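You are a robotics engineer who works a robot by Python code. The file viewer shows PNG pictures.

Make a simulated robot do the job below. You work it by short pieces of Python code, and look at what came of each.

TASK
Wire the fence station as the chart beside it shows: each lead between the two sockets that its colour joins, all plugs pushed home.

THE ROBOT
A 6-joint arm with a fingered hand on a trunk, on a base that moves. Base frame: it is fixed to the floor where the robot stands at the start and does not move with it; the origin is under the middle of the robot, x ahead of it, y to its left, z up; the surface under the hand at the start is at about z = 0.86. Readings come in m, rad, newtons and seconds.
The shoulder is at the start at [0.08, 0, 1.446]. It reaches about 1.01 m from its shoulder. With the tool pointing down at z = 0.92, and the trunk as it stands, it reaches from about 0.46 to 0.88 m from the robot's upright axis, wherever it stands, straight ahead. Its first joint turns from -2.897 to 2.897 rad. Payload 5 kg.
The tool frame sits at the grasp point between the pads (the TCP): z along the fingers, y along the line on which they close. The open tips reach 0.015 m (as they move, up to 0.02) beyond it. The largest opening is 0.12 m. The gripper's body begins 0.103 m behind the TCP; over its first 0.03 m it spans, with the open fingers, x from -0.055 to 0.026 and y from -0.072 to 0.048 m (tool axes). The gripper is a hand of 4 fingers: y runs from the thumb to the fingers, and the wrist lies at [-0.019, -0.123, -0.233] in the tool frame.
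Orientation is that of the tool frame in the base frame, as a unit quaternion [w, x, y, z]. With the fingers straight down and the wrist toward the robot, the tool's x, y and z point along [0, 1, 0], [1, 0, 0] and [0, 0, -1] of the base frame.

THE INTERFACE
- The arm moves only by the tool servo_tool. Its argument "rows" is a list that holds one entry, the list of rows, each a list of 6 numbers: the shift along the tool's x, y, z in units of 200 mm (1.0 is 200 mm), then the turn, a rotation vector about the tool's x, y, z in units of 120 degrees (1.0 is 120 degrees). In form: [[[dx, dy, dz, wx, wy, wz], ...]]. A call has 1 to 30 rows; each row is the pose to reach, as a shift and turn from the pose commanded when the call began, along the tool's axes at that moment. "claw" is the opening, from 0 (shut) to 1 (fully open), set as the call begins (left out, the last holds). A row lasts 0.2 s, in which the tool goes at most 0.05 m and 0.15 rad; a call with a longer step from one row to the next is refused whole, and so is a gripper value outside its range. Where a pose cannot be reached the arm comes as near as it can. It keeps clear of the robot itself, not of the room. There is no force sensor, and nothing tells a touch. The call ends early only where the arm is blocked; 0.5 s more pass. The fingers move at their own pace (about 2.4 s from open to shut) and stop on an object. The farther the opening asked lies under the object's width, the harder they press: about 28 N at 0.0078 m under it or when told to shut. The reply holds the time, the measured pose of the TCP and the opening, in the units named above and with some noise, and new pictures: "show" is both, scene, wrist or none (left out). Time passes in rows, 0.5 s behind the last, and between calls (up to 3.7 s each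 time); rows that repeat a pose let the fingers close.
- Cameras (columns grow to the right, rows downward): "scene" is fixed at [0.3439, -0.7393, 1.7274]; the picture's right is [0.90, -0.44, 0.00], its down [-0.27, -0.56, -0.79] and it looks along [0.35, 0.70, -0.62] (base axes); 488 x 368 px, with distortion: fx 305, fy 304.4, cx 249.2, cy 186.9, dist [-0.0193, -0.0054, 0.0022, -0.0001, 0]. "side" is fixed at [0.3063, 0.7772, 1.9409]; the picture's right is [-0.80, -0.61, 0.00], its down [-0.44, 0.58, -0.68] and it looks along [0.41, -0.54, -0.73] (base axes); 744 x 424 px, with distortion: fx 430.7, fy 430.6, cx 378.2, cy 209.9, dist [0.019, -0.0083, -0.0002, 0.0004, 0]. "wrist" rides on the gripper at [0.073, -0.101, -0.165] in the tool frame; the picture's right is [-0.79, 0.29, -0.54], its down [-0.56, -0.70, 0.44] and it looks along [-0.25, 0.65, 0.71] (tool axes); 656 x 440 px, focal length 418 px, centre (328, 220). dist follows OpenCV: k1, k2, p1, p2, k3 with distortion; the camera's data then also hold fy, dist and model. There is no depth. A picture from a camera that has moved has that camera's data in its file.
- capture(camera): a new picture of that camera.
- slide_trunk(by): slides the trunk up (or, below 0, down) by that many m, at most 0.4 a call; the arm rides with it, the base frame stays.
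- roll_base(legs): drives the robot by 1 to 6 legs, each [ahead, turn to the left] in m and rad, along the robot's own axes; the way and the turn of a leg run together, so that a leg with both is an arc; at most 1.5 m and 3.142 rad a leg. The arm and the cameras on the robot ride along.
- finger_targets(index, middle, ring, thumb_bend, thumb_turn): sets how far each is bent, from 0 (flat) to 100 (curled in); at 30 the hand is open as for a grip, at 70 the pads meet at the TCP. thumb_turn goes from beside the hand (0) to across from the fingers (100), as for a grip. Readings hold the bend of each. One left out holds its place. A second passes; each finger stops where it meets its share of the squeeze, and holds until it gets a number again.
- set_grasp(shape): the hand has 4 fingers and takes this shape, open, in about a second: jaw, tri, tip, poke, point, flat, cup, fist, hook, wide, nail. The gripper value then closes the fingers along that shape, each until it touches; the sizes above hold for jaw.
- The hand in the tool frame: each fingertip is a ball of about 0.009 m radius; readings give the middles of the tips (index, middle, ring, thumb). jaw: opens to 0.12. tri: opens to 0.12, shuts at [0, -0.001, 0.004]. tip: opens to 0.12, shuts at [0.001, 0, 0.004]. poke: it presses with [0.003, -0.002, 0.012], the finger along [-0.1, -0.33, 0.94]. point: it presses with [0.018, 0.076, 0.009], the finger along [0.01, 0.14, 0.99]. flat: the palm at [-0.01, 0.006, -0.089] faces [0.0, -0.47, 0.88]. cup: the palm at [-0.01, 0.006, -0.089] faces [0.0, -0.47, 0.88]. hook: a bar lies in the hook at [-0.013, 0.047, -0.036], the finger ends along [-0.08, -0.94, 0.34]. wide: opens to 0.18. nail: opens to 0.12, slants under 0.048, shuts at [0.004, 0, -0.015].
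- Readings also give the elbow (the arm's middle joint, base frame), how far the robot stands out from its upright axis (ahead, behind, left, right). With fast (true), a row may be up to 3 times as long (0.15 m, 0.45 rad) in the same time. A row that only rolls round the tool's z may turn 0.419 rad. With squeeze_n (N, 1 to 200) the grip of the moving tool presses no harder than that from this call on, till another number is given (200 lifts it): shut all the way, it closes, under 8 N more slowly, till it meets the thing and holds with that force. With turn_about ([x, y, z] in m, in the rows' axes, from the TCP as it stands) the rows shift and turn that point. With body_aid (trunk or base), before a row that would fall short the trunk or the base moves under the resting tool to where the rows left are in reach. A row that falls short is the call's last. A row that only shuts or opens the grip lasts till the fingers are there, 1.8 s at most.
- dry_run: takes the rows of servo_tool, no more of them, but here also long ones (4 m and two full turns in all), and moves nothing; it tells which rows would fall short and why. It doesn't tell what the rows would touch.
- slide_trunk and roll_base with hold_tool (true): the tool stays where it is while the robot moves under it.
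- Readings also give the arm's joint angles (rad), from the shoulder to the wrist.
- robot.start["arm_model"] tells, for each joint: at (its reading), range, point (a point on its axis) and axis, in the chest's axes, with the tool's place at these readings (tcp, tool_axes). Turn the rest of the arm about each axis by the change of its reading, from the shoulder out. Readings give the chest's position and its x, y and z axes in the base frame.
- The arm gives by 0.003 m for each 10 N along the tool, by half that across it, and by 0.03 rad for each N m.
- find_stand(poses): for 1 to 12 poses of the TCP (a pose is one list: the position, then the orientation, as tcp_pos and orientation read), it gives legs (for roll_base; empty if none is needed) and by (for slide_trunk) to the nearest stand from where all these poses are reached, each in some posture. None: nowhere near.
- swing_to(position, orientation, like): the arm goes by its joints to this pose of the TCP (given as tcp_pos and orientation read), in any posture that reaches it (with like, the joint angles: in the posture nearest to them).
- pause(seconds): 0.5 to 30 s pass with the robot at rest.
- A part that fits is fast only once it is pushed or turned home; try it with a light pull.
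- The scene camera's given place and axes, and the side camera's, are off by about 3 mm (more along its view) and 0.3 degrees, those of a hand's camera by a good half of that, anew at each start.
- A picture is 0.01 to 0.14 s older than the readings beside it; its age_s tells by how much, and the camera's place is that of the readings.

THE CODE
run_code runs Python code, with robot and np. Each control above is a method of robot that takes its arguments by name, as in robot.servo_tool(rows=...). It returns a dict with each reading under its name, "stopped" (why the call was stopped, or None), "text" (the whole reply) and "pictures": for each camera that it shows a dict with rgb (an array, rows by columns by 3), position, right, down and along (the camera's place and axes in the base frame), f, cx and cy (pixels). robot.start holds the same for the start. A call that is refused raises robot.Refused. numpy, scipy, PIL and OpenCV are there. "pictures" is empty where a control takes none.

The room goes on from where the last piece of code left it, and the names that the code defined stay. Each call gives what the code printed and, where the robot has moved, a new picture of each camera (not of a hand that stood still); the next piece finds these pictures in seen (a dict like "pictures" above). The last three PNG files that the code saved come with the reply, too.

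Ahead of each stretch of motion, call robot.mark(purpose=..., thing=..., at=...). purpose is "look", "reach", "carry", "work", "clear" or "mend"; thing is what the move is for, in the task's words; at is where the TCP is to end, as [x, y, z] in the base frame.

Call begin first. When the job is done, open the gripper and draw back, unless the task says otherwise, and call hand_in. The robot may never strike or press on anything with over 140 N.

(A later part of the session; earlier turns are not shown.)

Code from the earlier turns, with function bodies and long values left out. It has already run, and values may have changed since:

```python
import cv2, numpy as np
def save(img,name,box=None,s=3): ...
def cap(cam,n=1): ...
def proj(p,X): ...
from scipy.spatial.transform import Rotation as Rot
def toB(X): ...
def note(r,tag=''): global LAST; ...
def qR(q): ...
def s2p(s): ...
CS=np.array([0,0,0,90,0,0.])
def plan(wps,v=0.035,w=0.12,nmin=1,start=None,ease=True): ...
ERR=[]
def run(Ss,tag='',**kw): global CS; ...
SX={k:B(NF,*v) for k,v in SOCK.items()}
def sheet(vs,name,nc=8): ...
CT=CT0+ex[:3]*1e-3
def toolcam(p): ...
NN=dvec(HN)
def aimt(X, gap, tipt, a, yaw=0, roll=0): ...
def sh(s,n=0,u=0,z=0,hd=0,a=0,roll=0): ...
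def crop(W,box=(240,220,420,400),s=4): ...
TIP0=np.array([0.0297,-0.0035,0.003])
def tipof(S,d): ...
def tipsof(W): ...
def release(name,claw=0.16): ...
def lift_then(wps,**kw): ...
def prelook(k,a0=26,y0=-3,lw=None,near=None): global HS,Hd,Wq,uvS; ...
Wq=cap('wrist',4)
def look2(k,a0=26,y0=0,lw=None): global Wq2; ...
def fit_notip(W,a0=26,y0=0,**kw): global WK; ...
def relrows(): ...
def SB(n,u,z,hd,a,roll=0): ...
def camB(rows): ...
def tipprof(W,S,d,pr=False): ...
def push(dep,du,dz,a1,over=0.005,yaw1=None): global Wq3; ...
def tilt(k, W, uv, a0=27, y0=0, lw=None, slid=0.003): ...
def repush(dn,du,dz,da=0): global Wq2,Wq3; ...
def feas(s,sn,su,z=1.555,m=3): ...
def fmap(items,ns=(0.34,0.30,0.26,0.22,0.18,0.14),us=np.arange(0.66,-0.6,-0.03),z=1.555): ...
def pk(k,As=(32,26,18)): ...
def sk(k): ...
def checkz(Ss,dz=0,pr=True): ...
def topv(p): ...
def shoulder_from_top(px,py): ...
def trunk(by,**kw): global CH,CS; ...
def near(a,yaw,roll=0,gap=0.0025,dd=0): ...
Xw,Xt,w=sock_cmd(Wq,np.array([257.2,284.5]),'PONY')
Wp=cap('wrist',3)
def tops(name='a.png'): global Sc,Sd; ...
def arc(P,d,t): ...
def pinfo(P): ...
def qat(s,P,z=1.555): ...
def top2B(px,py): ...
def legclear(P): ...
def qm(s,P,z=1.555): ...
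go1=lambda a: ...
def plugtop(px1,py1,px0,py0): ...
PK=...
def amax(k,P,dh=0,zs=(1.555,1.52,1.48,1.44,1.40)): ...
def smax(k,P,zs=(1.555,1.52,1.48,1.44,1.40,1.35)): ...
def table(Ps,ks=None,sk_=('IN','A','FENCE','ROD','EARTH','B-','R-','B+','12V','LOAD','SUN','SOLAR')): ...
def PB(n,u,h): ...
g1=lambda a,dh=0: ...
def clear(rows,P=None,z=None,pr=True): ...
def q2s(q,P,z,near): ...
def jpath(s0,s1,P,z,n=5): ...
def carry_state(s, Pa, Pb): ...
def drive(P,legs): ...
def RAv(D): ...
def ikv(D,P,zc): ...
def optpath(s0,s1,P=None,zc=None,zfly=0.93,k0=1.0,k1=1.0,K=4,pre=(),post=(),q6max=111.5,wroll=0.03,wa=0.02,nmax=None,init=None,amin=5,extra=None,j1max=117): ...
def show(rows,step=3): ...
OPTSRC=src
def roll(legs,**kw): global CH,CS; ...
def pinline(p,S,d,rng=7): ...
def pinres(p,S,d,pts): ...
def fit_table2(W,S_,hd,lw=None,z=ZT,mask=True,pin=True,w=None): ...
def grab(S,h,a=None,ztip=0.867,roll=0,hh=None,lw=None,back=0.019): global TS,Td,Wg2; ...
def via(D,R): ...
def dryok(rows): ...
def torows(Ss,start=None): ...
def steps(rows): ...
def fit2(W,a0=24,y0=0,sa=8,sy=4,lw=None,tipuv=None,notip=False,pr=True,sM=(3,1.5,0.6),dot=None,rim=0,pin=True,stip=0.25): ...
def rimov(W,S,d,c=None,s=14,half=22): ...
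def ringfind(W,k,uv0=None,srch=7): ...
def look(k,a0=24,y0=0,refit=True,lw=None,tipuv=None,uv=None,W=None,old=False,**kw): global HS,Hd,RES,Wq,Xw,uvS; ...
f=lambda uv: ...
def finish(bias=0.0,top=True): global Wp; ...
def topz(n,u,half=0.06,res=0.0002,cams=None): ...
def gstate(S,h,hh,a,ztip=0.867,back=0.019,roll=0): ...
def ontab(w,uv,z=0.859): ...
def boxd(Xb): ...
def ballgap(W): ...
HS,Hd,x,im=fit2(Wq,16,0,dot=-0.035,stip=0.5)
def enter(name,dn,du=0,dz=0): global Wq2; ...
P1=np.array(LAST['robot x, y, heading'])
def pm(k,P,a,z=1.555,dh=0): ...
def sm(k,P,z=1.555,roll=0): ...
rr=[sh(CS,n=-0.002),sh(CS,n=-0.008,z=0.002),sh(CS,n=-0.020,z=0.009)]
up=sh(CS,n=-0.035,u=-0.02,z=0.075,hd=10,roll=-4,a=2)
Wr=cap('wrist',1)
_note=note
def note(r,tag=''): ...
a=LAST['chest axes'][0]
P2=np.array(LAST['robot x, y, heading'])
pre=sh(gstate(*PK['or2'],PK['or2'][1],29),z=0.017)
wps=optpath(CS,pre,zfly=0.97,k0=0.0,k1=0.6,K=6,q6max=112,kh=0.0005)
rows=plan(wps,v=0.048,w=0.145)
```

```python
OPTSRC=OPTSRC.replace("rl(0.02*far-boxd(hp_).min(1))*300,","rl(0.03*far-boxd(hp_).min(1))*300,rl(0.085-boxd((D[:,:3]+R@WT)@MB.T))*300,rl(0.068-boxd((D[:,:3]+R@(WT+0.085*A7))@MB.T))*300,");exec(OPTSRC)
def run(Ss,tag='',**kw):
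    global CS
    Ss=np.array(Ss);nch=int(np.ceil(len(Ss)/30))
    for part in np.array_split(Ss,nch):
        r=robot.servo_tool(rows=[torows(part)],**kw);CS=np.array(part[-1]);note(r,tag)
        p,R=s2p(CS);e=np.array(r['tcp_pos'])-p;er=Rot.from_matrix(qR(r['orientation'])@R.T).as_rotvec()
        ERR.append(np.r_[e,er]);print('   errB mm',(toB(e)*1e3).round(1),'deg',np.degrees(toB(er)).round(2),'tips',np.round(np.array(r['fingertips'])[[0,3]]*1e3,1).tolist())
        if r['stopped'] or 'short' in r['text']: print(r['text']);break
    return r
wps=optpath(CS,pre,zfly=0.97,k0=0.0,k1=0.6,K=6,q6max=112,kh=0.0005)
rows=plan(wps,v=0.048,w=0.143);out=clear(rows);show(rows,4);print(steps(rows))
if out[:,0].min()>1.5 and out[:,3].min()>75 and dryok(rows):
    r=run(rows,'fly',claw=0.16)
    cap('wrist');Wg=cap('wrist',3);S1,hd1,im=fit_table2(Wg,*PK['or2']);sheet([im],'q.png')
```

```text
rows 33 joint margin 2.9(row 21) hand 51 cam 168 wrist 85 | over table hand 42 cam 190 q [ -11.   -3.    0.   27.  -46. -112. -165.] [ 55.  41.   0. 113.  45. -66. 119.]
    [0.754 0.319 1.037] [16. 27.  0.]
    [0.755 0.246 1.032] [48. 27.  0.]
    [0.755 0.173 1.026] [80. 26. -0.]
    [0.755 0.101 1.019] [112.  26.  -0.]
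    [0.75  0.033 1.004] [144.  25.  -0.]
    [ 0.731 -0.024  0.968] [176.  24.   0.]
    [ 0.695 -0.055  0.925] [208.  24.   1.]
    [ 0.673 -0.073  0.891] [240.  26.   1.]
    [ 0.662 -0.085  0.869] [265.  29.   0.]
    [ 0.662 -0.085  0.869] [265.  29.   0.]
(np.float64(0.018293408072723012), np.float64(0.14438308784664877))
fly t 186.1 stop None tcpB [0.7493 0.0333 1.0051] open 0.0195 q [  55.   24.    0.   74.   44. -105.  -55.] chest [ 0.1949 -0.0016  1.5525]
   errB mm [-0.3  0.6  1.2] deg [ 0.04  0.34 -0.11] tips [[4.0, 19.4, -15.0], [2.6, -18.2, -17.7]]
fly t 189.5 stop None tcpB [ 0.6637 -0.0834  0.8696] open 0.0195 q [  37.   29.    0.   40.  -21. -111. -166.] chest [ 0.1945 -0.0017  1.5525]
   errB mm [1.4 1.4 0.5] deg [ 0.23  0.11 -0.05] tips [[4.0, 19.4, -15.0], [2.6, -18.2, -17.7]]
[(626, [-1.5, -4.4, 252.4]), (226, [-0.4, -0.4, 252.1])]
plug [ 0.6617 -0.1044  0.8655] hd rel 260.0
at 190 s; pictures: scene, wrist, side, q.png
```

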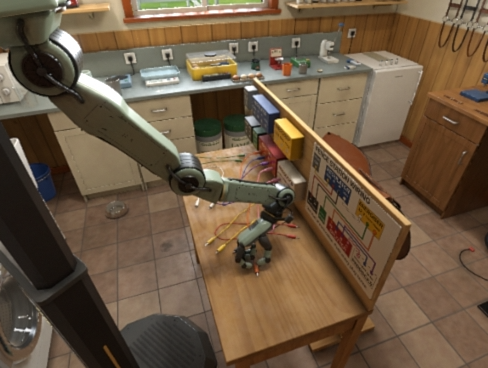

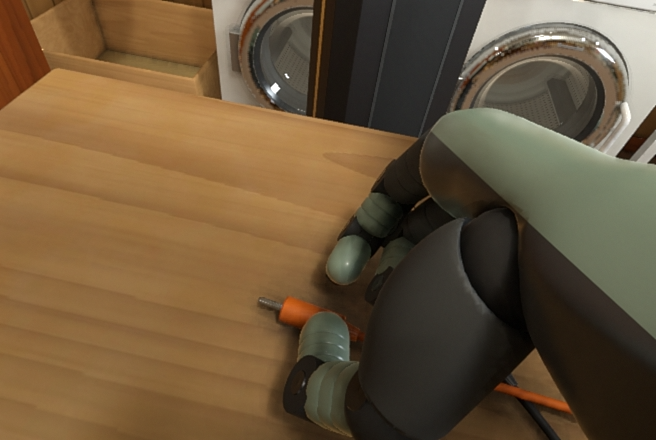

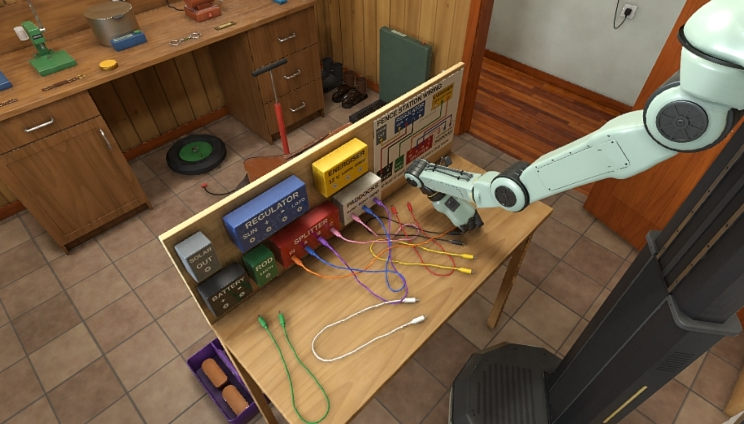

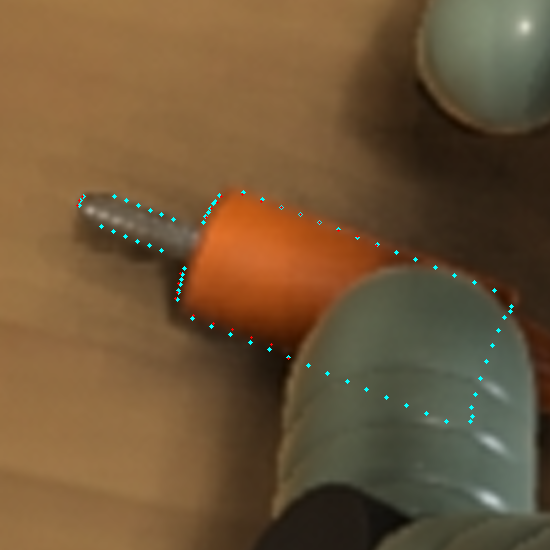

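```python
grab(S1,hd1+1.5,a=27)
```

```text
rows 4 joint margin 5.1(row 0) hand 149 cam 170 wrist 113 | over table hand 28 cam 173 q [  37.   30.    0.   32.  -21. -110. -165.] [  39.   33.    0.   39.  -18. -106. -164.]
down t 191.1 stop None tcpB [ 0.6633 -0.0877  0.8543] open 0.019 q [  39.   33.    0.   32.  -18. -106. -164.] chest [ 0.1931 -0.0019  1.5547]
   errB mm [1.  1.4 2.3] deg [-0.02 -0.1  -0.05] tips [[3.1, 17.5, -14.9], [2.3, -17.8, -16.8]]
close5 t 191.8 stop None tcpB [ 0.665  -0.0878  0.8535] open 0.01 q [  39.   33.    0.   32.  -18. -106. -164.] chest [ 0.1959 -0.0014  1.5531]
   errB mm [2.7 1.3 1.5] deg [-0.02 -0.1  -0.05] tips [[4.5, 12.1, -13.9], [3.1, -17.0, -16.8]]
[74.0, 93.0, 95.0, 48.0, 100.0]
[(691, [-1.6, 0.4, 250.4]), (676, [-1.7, 0.4, 250.6])]
plug [ 0.66   -0.1042  0.8655] hd rel 257.9
S [19.5682  0.4174 -2.2429] M [  3.5506  -0.6634 -10.3835] [26.9412  3.4423] tcp z 0.8546350392713001 PP z 0.8696370310150101
at 192 s; pictures: scene, wrist, side, g.png
```

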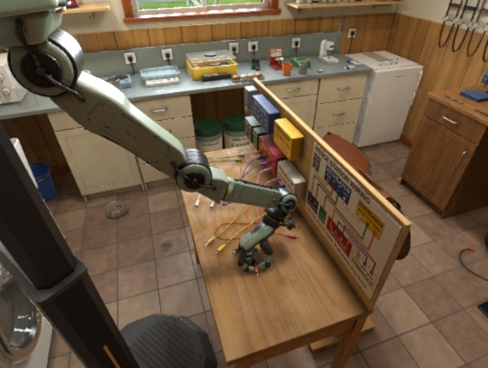

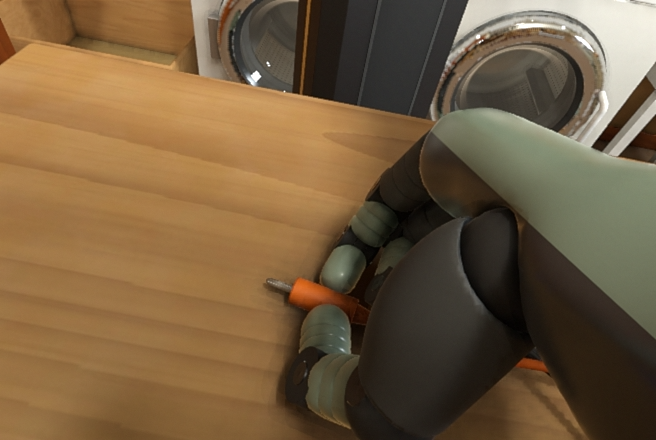

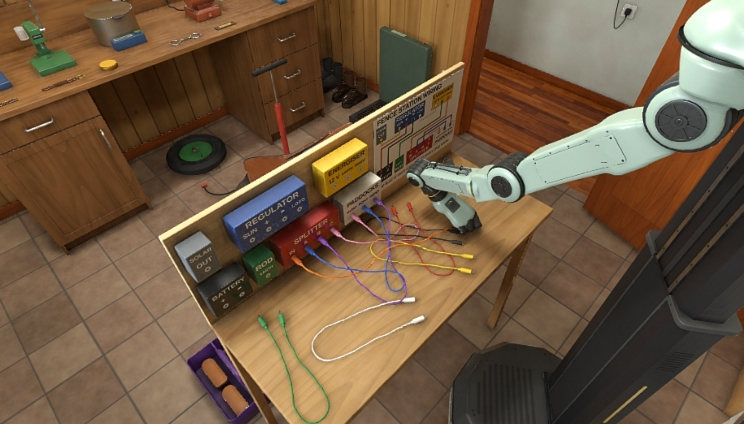

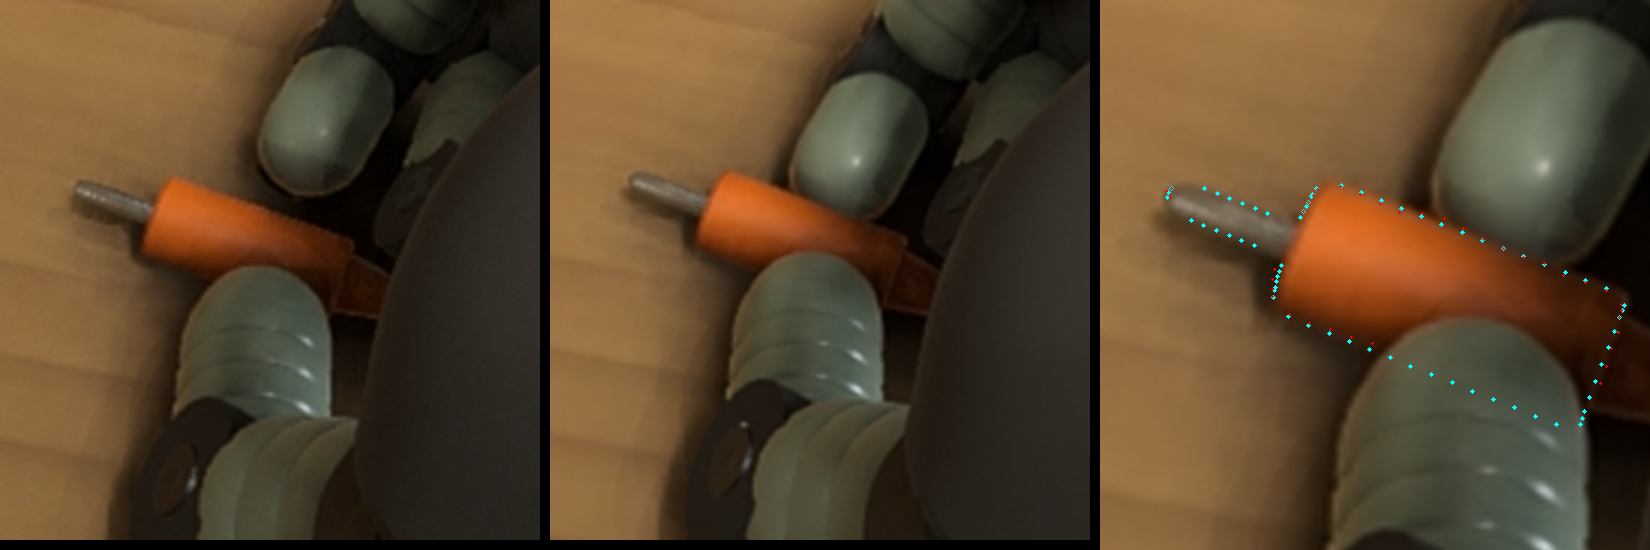

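```python
TIP1=np.array([0.0325,-0.0015,0.0015])
def carry_plan(k,a=21,roll=0,anchor=None,zfly=1.0,K=6,k0=0.8,kh=0.0005,post=None,gap=0.013,q6max=112.5,dmin=0.42,**kw):
    s1=aimt(SX[k],gap,TIP1,a,0,roll);l1=sh(CS,z=0.002);l2=sh(CS,z=0.009)
    post=[sh(s1,n=-0.012,hd=1,a=1)] if post is None else post(s1)
    ex=None
    if anchor is not None:
        d0=np.linalg.norm(CS[:3]-anchor)
        ex=lambda D,R:np.maximum(np.linalg.norm(D[:,:3]-anchor,axis=1)-np.maximum(d0+0.004-0.0009*np.abs(D[:,3]-CS[3]),dmin),0)*100
    wps=optpath(l2,s1,zfly=zfly,k0=k0,k1=0.5,K=K,post=post,q6max=q6max,kh=kh,extra=ex,**kw)
    rows=np.vstack([l1,l2,plan(wps,start=l2,v=0.04,w=0.14)]);out=clear(rows);show(rows,4);print(steps(rows));return rows,out,s1
rows,out,s1=carry_plan('FENCE',anchor=SX['IN']-0.05*NN);print(out[:,0].round())
```

```text
rows 37 joint margin 2.4(row 13) hand 35 cam 104 wrist 85 | over table hand 30 cam 175 q [   6.    2.    0.   28.  -46. -113. -165.] [ 60.  43.   0. 117.  47. -75. 107.]
    [ 0.662 -0.089  0.854] [262.  27.   0.]
    [ 0.667 -0.078  0.883] [242.  26.   0.]
    [ 0.685 -0.062  0.919] [211.  25.   0.]
    [ 0.718 -0.045  0.959] [180.  27.  -0.]
    [ 0.748 -0.02   1.004] [149.  28.  -1.]
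    [0.767 0.019 1.037] [118.  27.  -0.]
    [0.784 0.063 1.061] [87. 26. -0.]
    [0.801 0.109 1.083] [55. 25. -0.]
    [0.817 0.155 1.104] [24. 23. -0.]
    [0.842 0.189 1.119] [ 0. 21.  0.]
    [0.842 0.189 1.119] [ 0. 21.  0.]
(np.float64(0.015506910607234185), np.float64(0.14065141319983737))
[ 8.  6.  6.  5.  5.  4.  4.  3.  3.  3.  3.  3.  3.  2.  3.  4.  6.  9. 12. 15. 19. 24. 28. 32. 36. 38. 40. 40. 38. 34. 30. 24. 19. 13.  8.  4.  3.]
at 192 s; pictures: none, as the robot has not moved
```

```python
def look1(k,a0=18,y0=0,**kw):
    look(k,a0,y0,**kw);a,b=rimov(Wq,HS,Hd,s=10);sheet([a,b,crop(Wq,(305,265,368,328),7)],'t.png')
if dryok(rows):
    robot.mark(purpose='carry',thing='orange plug to FENCE',at=s1[:3].tolist())
    r=run(rows,'carry',claw=0.0,squeeze_n=24)
    look1('FENCE')
```

```text
carry t 197.5 stop None tcpB [ 0.7583 -0.001   1.0228] open 0.0043 q [  60.   23.    0.   77.   46. -103.  -48.] chest [ 0.1957 -0.0014  1.5531]
   errB mm [0.4 0.8 0.9] deg [-0.11  0.01 -0.43] tips [[5.0, 9.8, -14.7], [3.6, -13.8, -16.1]]
carry t 201.6 stop None tcpB [0.8422 0.1898 1.1187] open 0.0036 q [   6.   29.    0.   87.  -45. -112.  107.] chest [ 0.1964 -0.0014  1.553 ]
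   errB mm [ 0.4  0.4 -0.1] deg [ 0.17  0.1  -0.35] tips [[4.6, 9.7, -14.1], [3.8, -13.5, -17.4]]
hand: x [ 1.92  1.27  1.14  7.02 -6.67] dot -0.229 tip [34.1 -5.4 -5.3] dist 189.3 e 1.43 tipuv [265.7 279.6]
ring [241.4 269.8] 54.3
sock in tool [43.8 -1.1  5.7] dist 199.1 vs map [-2.1 -0.3 -0.3] act-cmd [-1.2  0.4 -0.3]
socket-tip [12.9 -4.4 -6.8]
plug in world: left 6.3 up 13.6
at 202 s; pictures: scene, wrist, side, q.png, t.png
```

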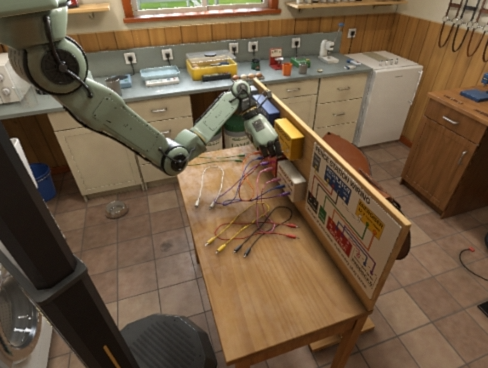

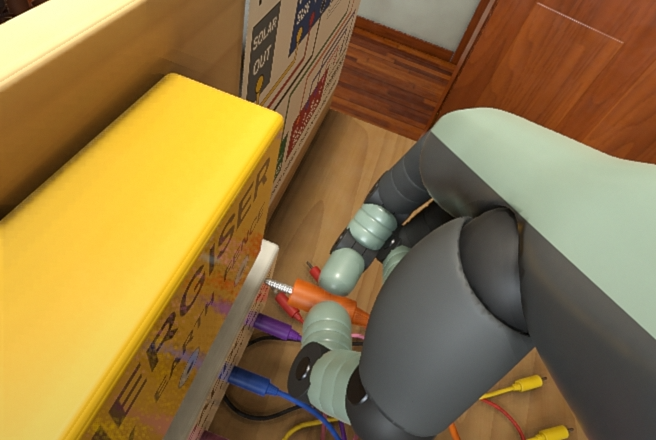

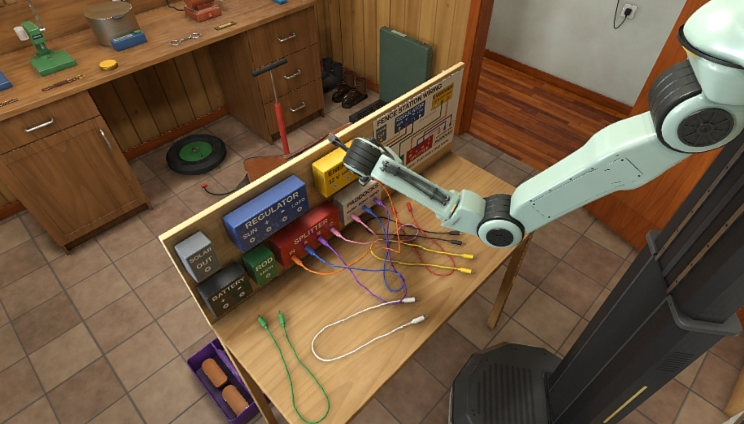

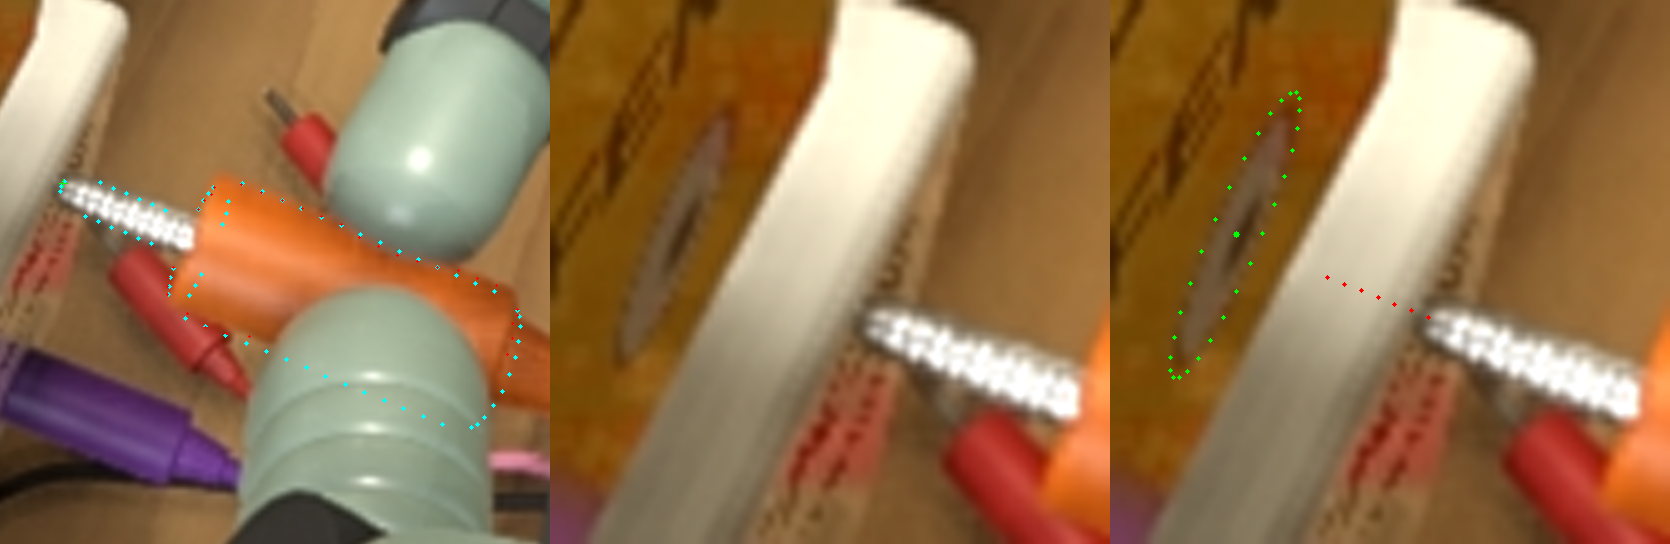

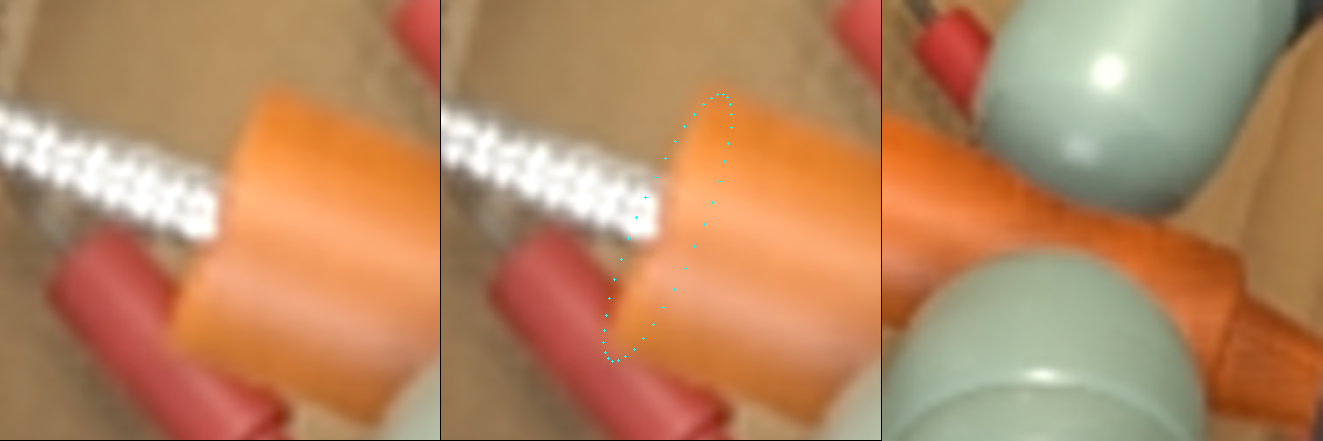

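```python
def cmpdot(dots,W=None,**kw):
    W=Wq if W is None else W;vs=[];vs2=[];c=None
    for dt in dots:
        S_,d_,x,im=fit2(W,20+dt*45,dt*28,dot=dt,stip=0.6,**kw);p=toolcam(W)
        if c is None: c=proj(p,S_)[0];c2=proj(p,S_-0.03*d_)[0]
        print('     tip resid %.2f'%(proj(p,S_+0.0135*d_)[0][0]-tipprof(W,S_,d_)[0][0]))
        a,b=rimov(W,S_,d_,c,s=10,half=20);vs.append(b);a2,b2=rimov(W,S_-0.03*d_,d_,c2,s=10,half=20);vs2.append(b2)
    sheet([a]+vs+[a2]+vs2,'t.png',len(dots)+1)
cmpdot([0.0,0.05,0.10])
```

```text
hand: x [ 2.21  1.32  1.   18.44 -0.31] dot 0.001 tip [33.2 -1.8  0.8] dist 196.4 e 1.46 tipuv [265.7 279.6]
     tip resid -1.31
hand: x [ 2.1   1.27  0.91 20.91  1.19] dot 0.051 tip [32.7 -1.1  2. ] dist 197.9 e 1.39 tipuv [265.5 279.7]
     tip resid -0.82
hand: x [ 2.05  1.15  0.55 23.54  2.43] dot 0.100 tip [32.3 -0.5  3. ] dist 199.1 e 1.33 tipuv [265.2 280.5]
     tip resid -0.44
at 202 s; pictures: t.png
```

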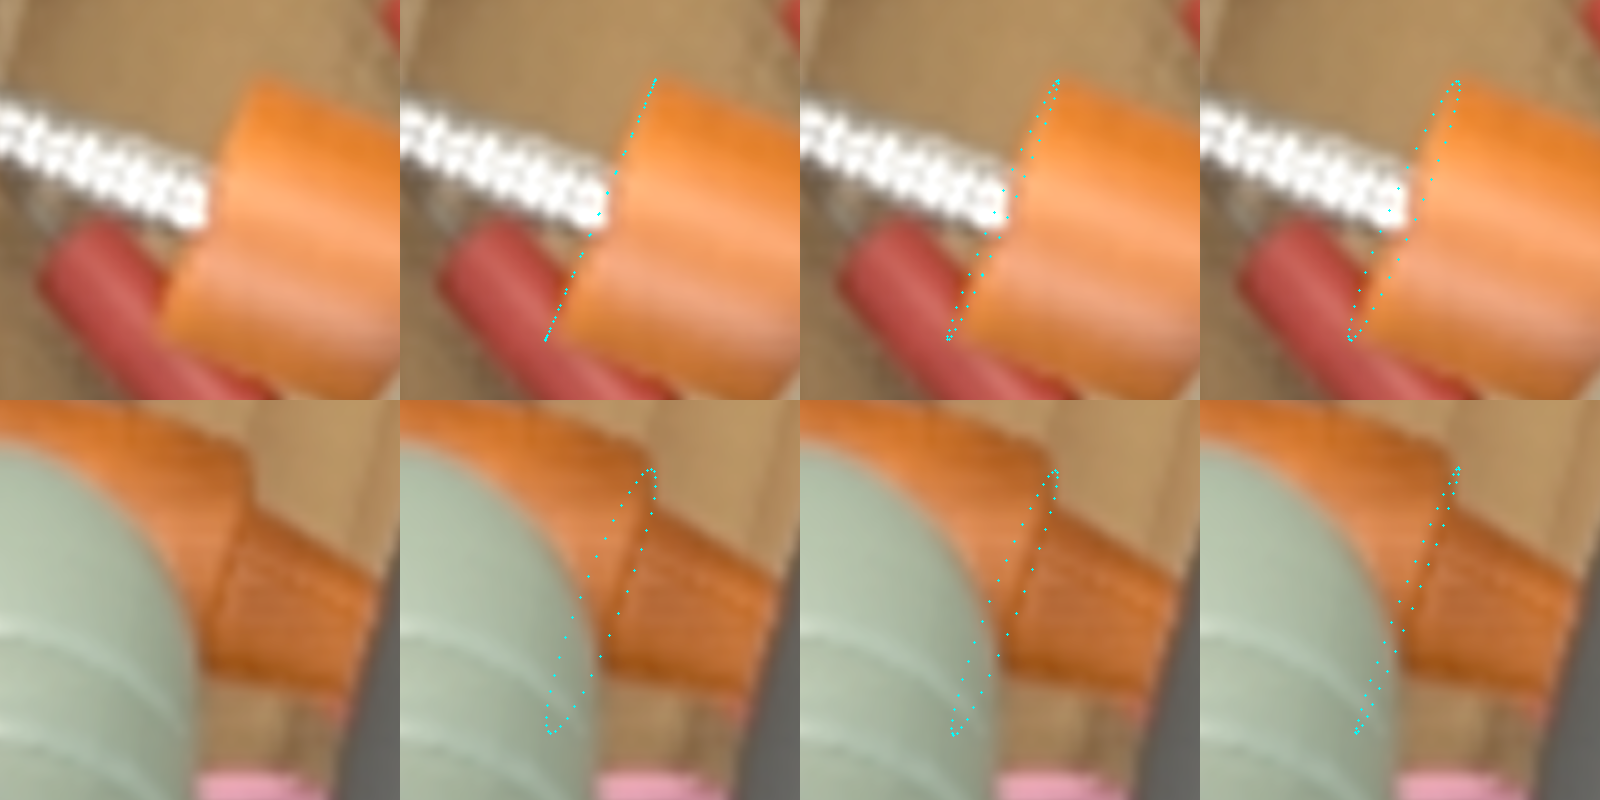

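```python
HS,Hd,x,im=fit2(Wq,21,1,dot=0.045,stip=0.6)
def near(a,yaw,roll=0,gap=0.0025,dd=0):
    t=tipof(HS,Hd);t=t+dd*(t-CT)/np.linalg.norm(t-CT)
    s1=aimt(Xw,gap,t,a,yaw,roll)
    rows=plan([s1],v=0.005,w=0.05);assert clear(rows)[:,0].min()>0.7
    return run(rows,'near')
r=near(22,1,0)
look('FENCE',21,1,dot=0.045,stip=0.6);cmpdot([0.0,0.05,0.10])
```

```text
hand: x [ 2.16  1.18  0.84 20.63  1.08] dot 0.046 tip [32.9 -1.2  1.8] dist 197.6 e 1.42 tipuv [265.1 280.7]
rows 4 joint margin 3.5(row 0) hand 26 cam 102 wrist 189 | over table hand 302 cam 440 q [   6.   28.    0.   88.  -46. -112.  107.] [   7.   28.    0.   88.  -46. -110.  107.]
near t 203.1 stop None tcpB [0.8514 0.19   1.1164] open 0.0043 q [   7.   29.    0.   86.  -45. -110.  107.] chest [ 0.1964 -0.0014  1.5531]
   errB mm [ 0.3  1.6 -2. ] deg [-0.22  0.4  -0.26] tips [[4.6, 9.7, -14.1], [2.7, -14.7, -17.8]]
hand: x [ 2.1   1.08  0.92 22.09 -1.49] dot 0.045 tip [32.5 -2.7  2.6] dist 197.6 e 1.33 tipuv [262.2 283. ]
ring [261.5 276.9] 39.6
sock in tool [34.7 -0.9  1.5] dist 197.2 vs map [-1.9 -0.3 -0.1] act-cmd [-0.1  0.7 -0.8]
socket-tip [ 1.7 -1.8  1.8]
plug in world: left 2.2 up -0.5
hand: x [ 2.28  1.1   1.   19.84 -2.81] dot 0.000 tip [33.  -3.4  1.6] dist 196.3 e 1.35 tipuv [262.2 283. ]
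     tip resid 0.18
hand: x [ 2.08  1.07  0.91 22.34 -1.34] dot 0.050 tip [32.4 -2.7  2.7] dist 197.8 e 1.31 tipuv [262.2 283. ]
     tip resid 0.89
hand: x [ 1.9   0.91  0.66 24.86  0.12] dot 0.100 tip [31.8 -2.   3.7] dist 199.0 e 1.36 tipuv [262.2 283. ]
     tip resid 1.60
at 203 s; pictures: scene, wrist, side, q.png, t.png
```

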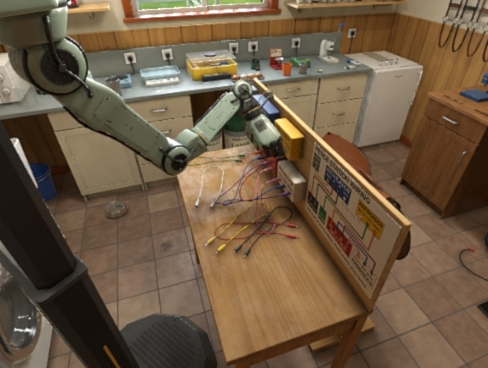

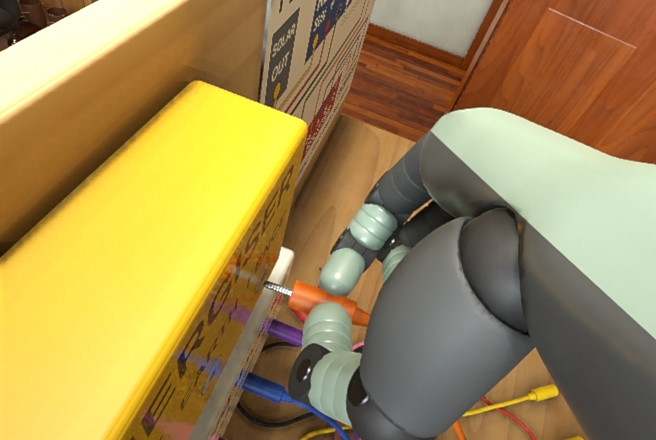

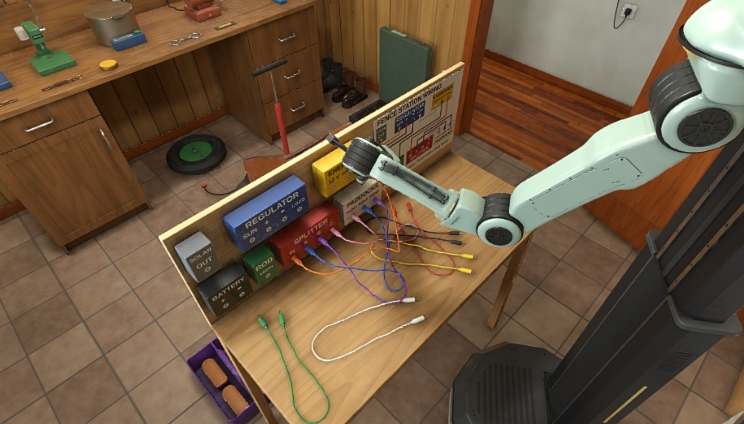

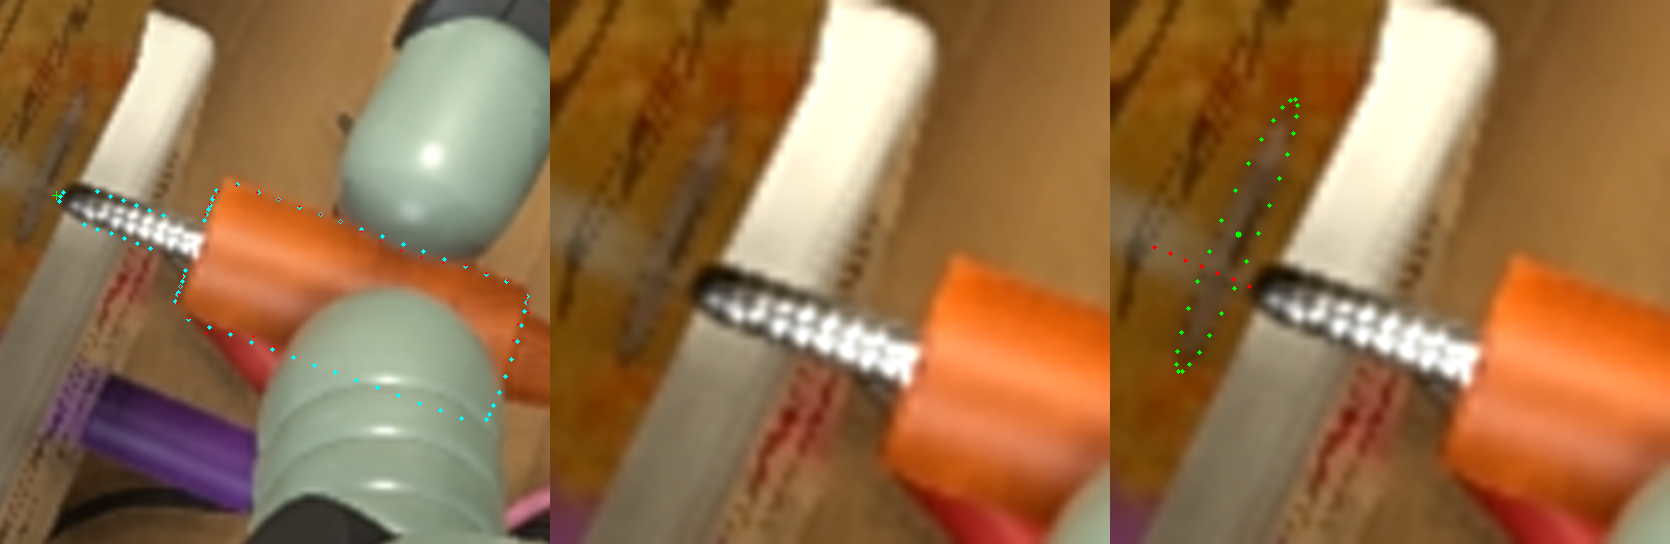

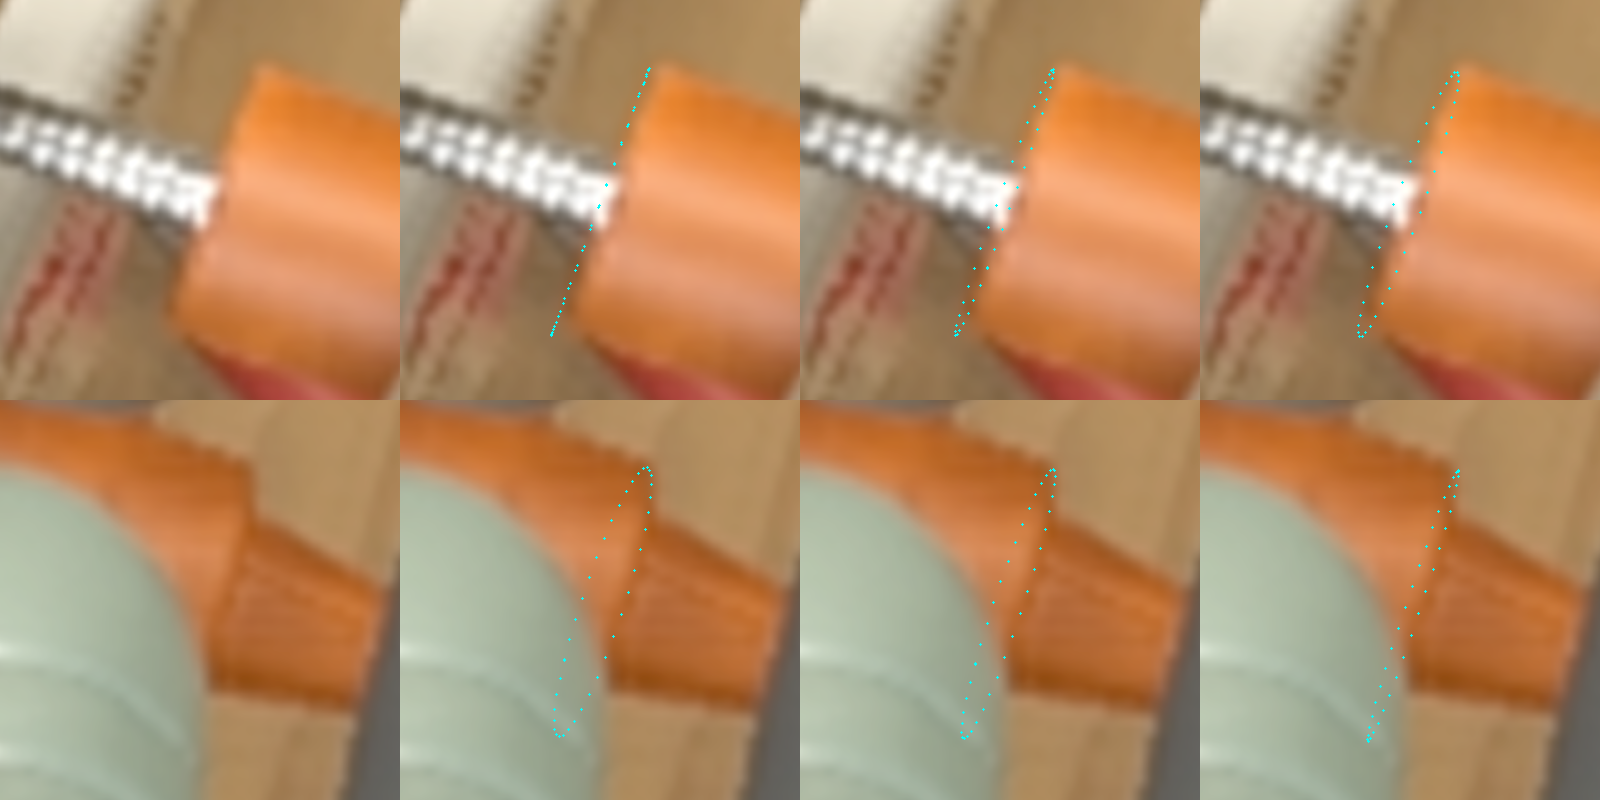

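```python
HS,Hd,x,im=fit2(Wq,20,-2.5,dot=0.01,stip=0.6)
r=near(21,-1.5,0,gap=0.0016)
look('FENCE',20,-2,dot=0.01,stip=0.6)
```

```text
hand: x [ 2.24  1.11  1.   20.32 -2.5 ] dot 0.010 tip [32.9 -3.3  1.8] dist 196.6 e 1.33 tipuv [262.2 283.1]
rows 1 joint margin 3.2(row 0) hand 26 cam 98 wrist 185 | over table hand 305 cam 441 q [   7.   30.    0.   86.  -46. -112.  108.] [   7.   30.    0.   86.  -46. -112.  108.]
near t 203.8 stop None tcpB [0.8512 0.1879 1.1194] open 0.0043 q [   7.   30.    0.   85.  -46. -112.  109.] chest [ 0.1964 -0.002   1.5549]
   errB mm [ 0.3  0.6 -0.3] deg [-0.32  0.17  0.01] tips [[4.6, 9.7, -14.1], [2.7, -14.7, -17.8]]
hand: x [ 1.89  1.24  1.18 20.35 -2.35] dot 0.010 tip [32.5 -3.1  1.8] dist 196.8 e 1.32 tipuv [263.1 283.1]
ring [258. 283.] 27.0
sock in tool [34.6 -3.9  2.7] dist 196.7 vs map [-2.1 -0.6  0.1] act-cmd [-0.7 -0.1 -0.3]
socket-tip [ 2.3  0.8 -0.1]
plug in world: left 0.8 up 0.5
at 204 s; pictures: scene, wrist, side, q.png
```

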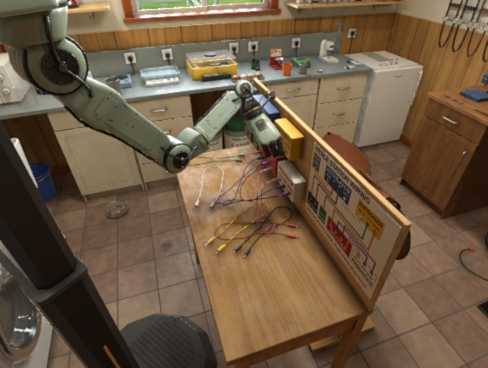

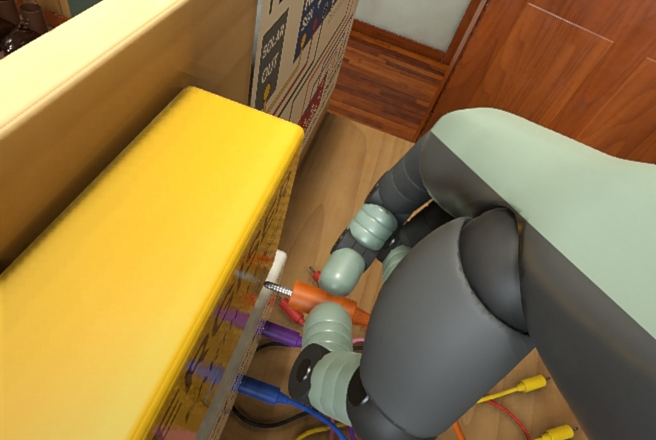

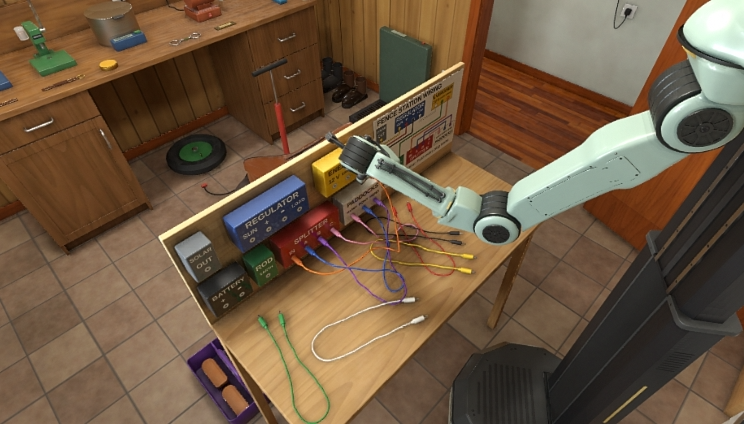

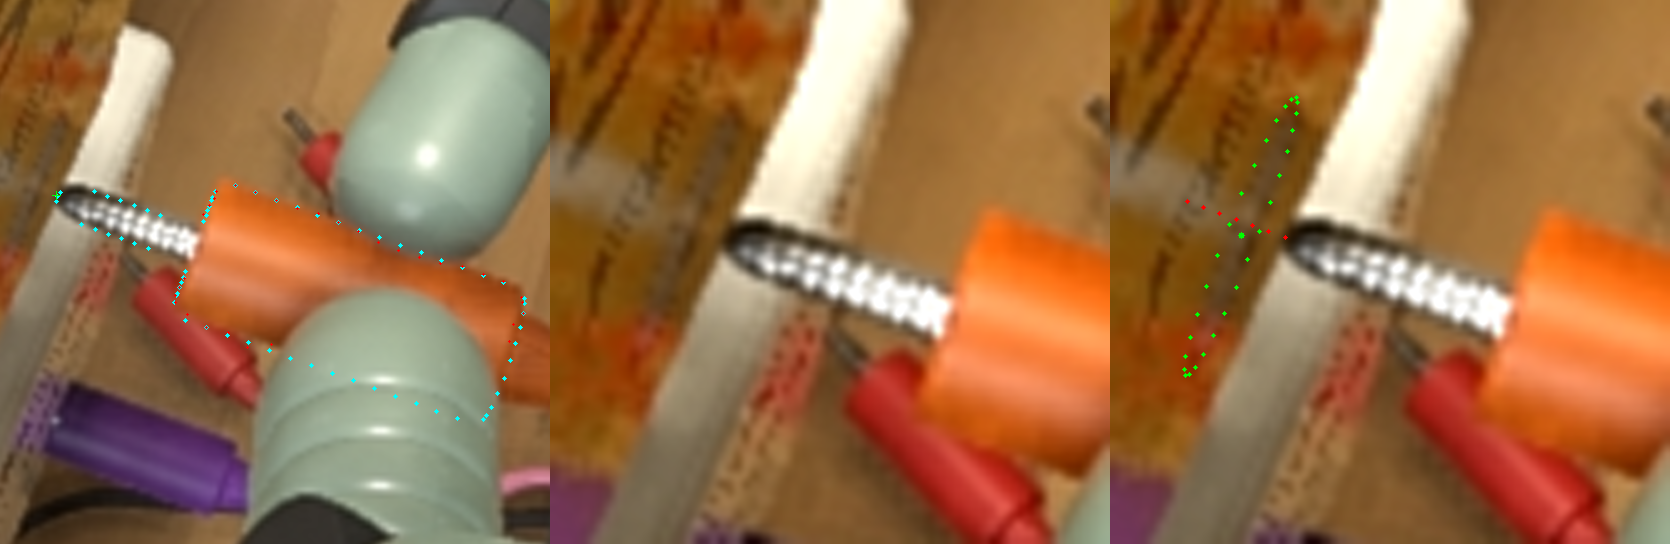

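```python
enter('orange plug into FENCE',0.0056,0.0006,-0.0001)
```

```text
enter t 205.0 stop None tcpB [0.8583 0.1885 1.1183] open 0.0044 q [   7.   31.    0.   83.  -46. -111.  109.] chest [ 0.1962 -0.0016  1.554 ]
   errB mm [ 1.8  0.6 -1.3] deg [-0.32  0.17  0.01] tips [[4.6, 9.7, -14.1], [2.7, -14.7, -17.8]]
act-cmd [-0.4  0.1 -0.7]
at 205 s; pictures: scene, wrist, side, q.png
```

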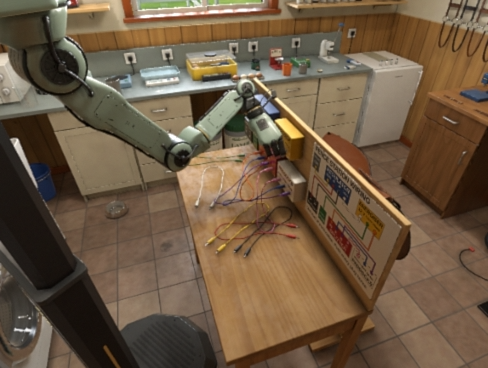

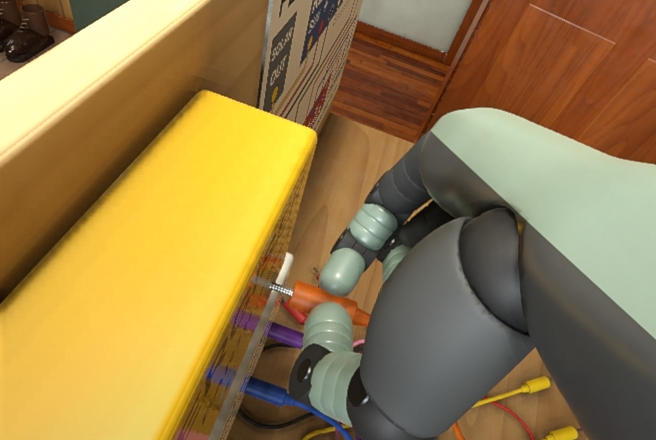

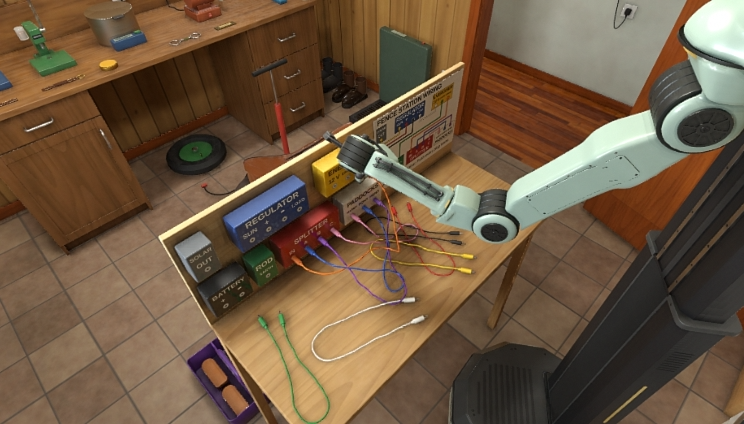

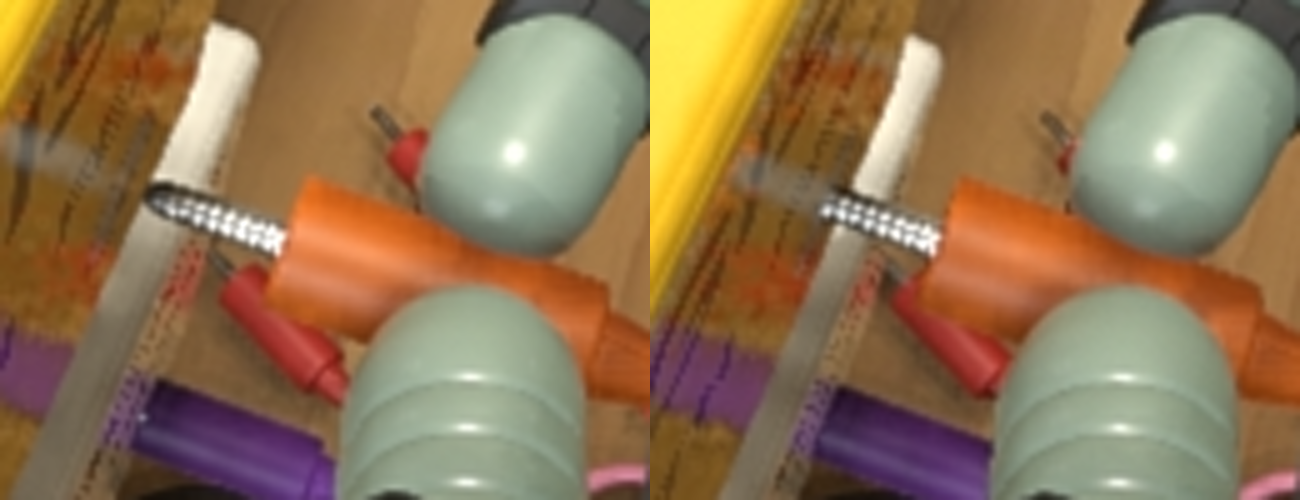

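```python
push(0.003,0.0007,0.0007,22,over=0.0065)
```

```text
cam n max 0.883 at [0.8831 0.2883 1.3004]
push t 206.7 stop None tcpB [0.8723 0.1893 1.1198] open 0.0039 q [   7.   32.    0.   80.  -45. -109.  110.] chest [ 0.1948 -0.0016  1.554 ]
   errB mm [-1.4  0.8 -0.5] deg [-0.28  0.13 -0.35] tips [[6.3, 9.9, -13.6], [1.5, -14.0, -18.0]]
at 207 s; pictures: scene, wrist, side, q.png
```

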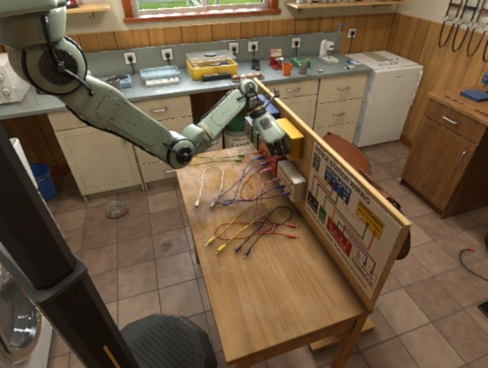

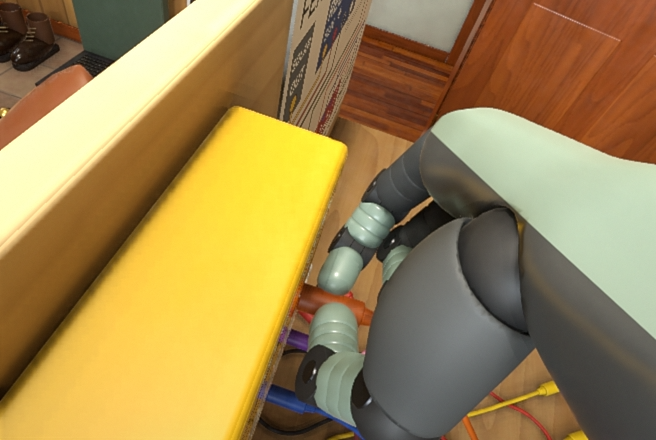

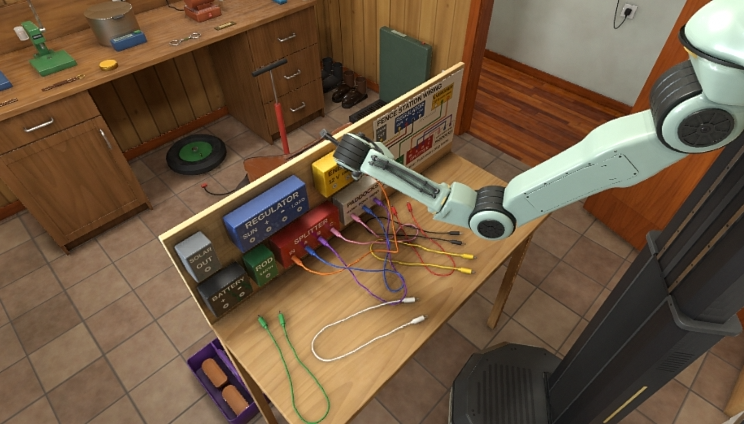

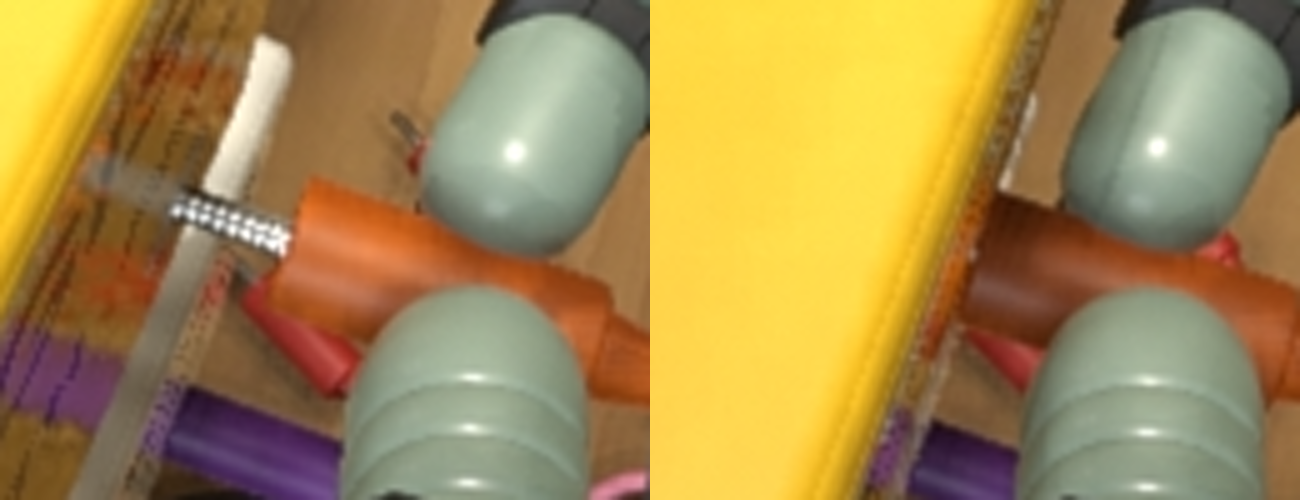

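```python
finish(0.001)
```

```text
pull t 208.0 stop None tcpB [0.8691 0.1903 1.1191] open 0.0053 q [   7.   32.    0.   81.  -45. -110.  110.] chest [ 0.1963 -0.0019  1.5541]
   errB mm [ 2.2  1.7 -1.2] deg [-0.19  0.14 -0.21] tips [[5.1, 11.7, -13.9], [4.5, -15.3, -16.8]]
at 208 s; pictures: scene, wrist, side, q.png, a.png
```

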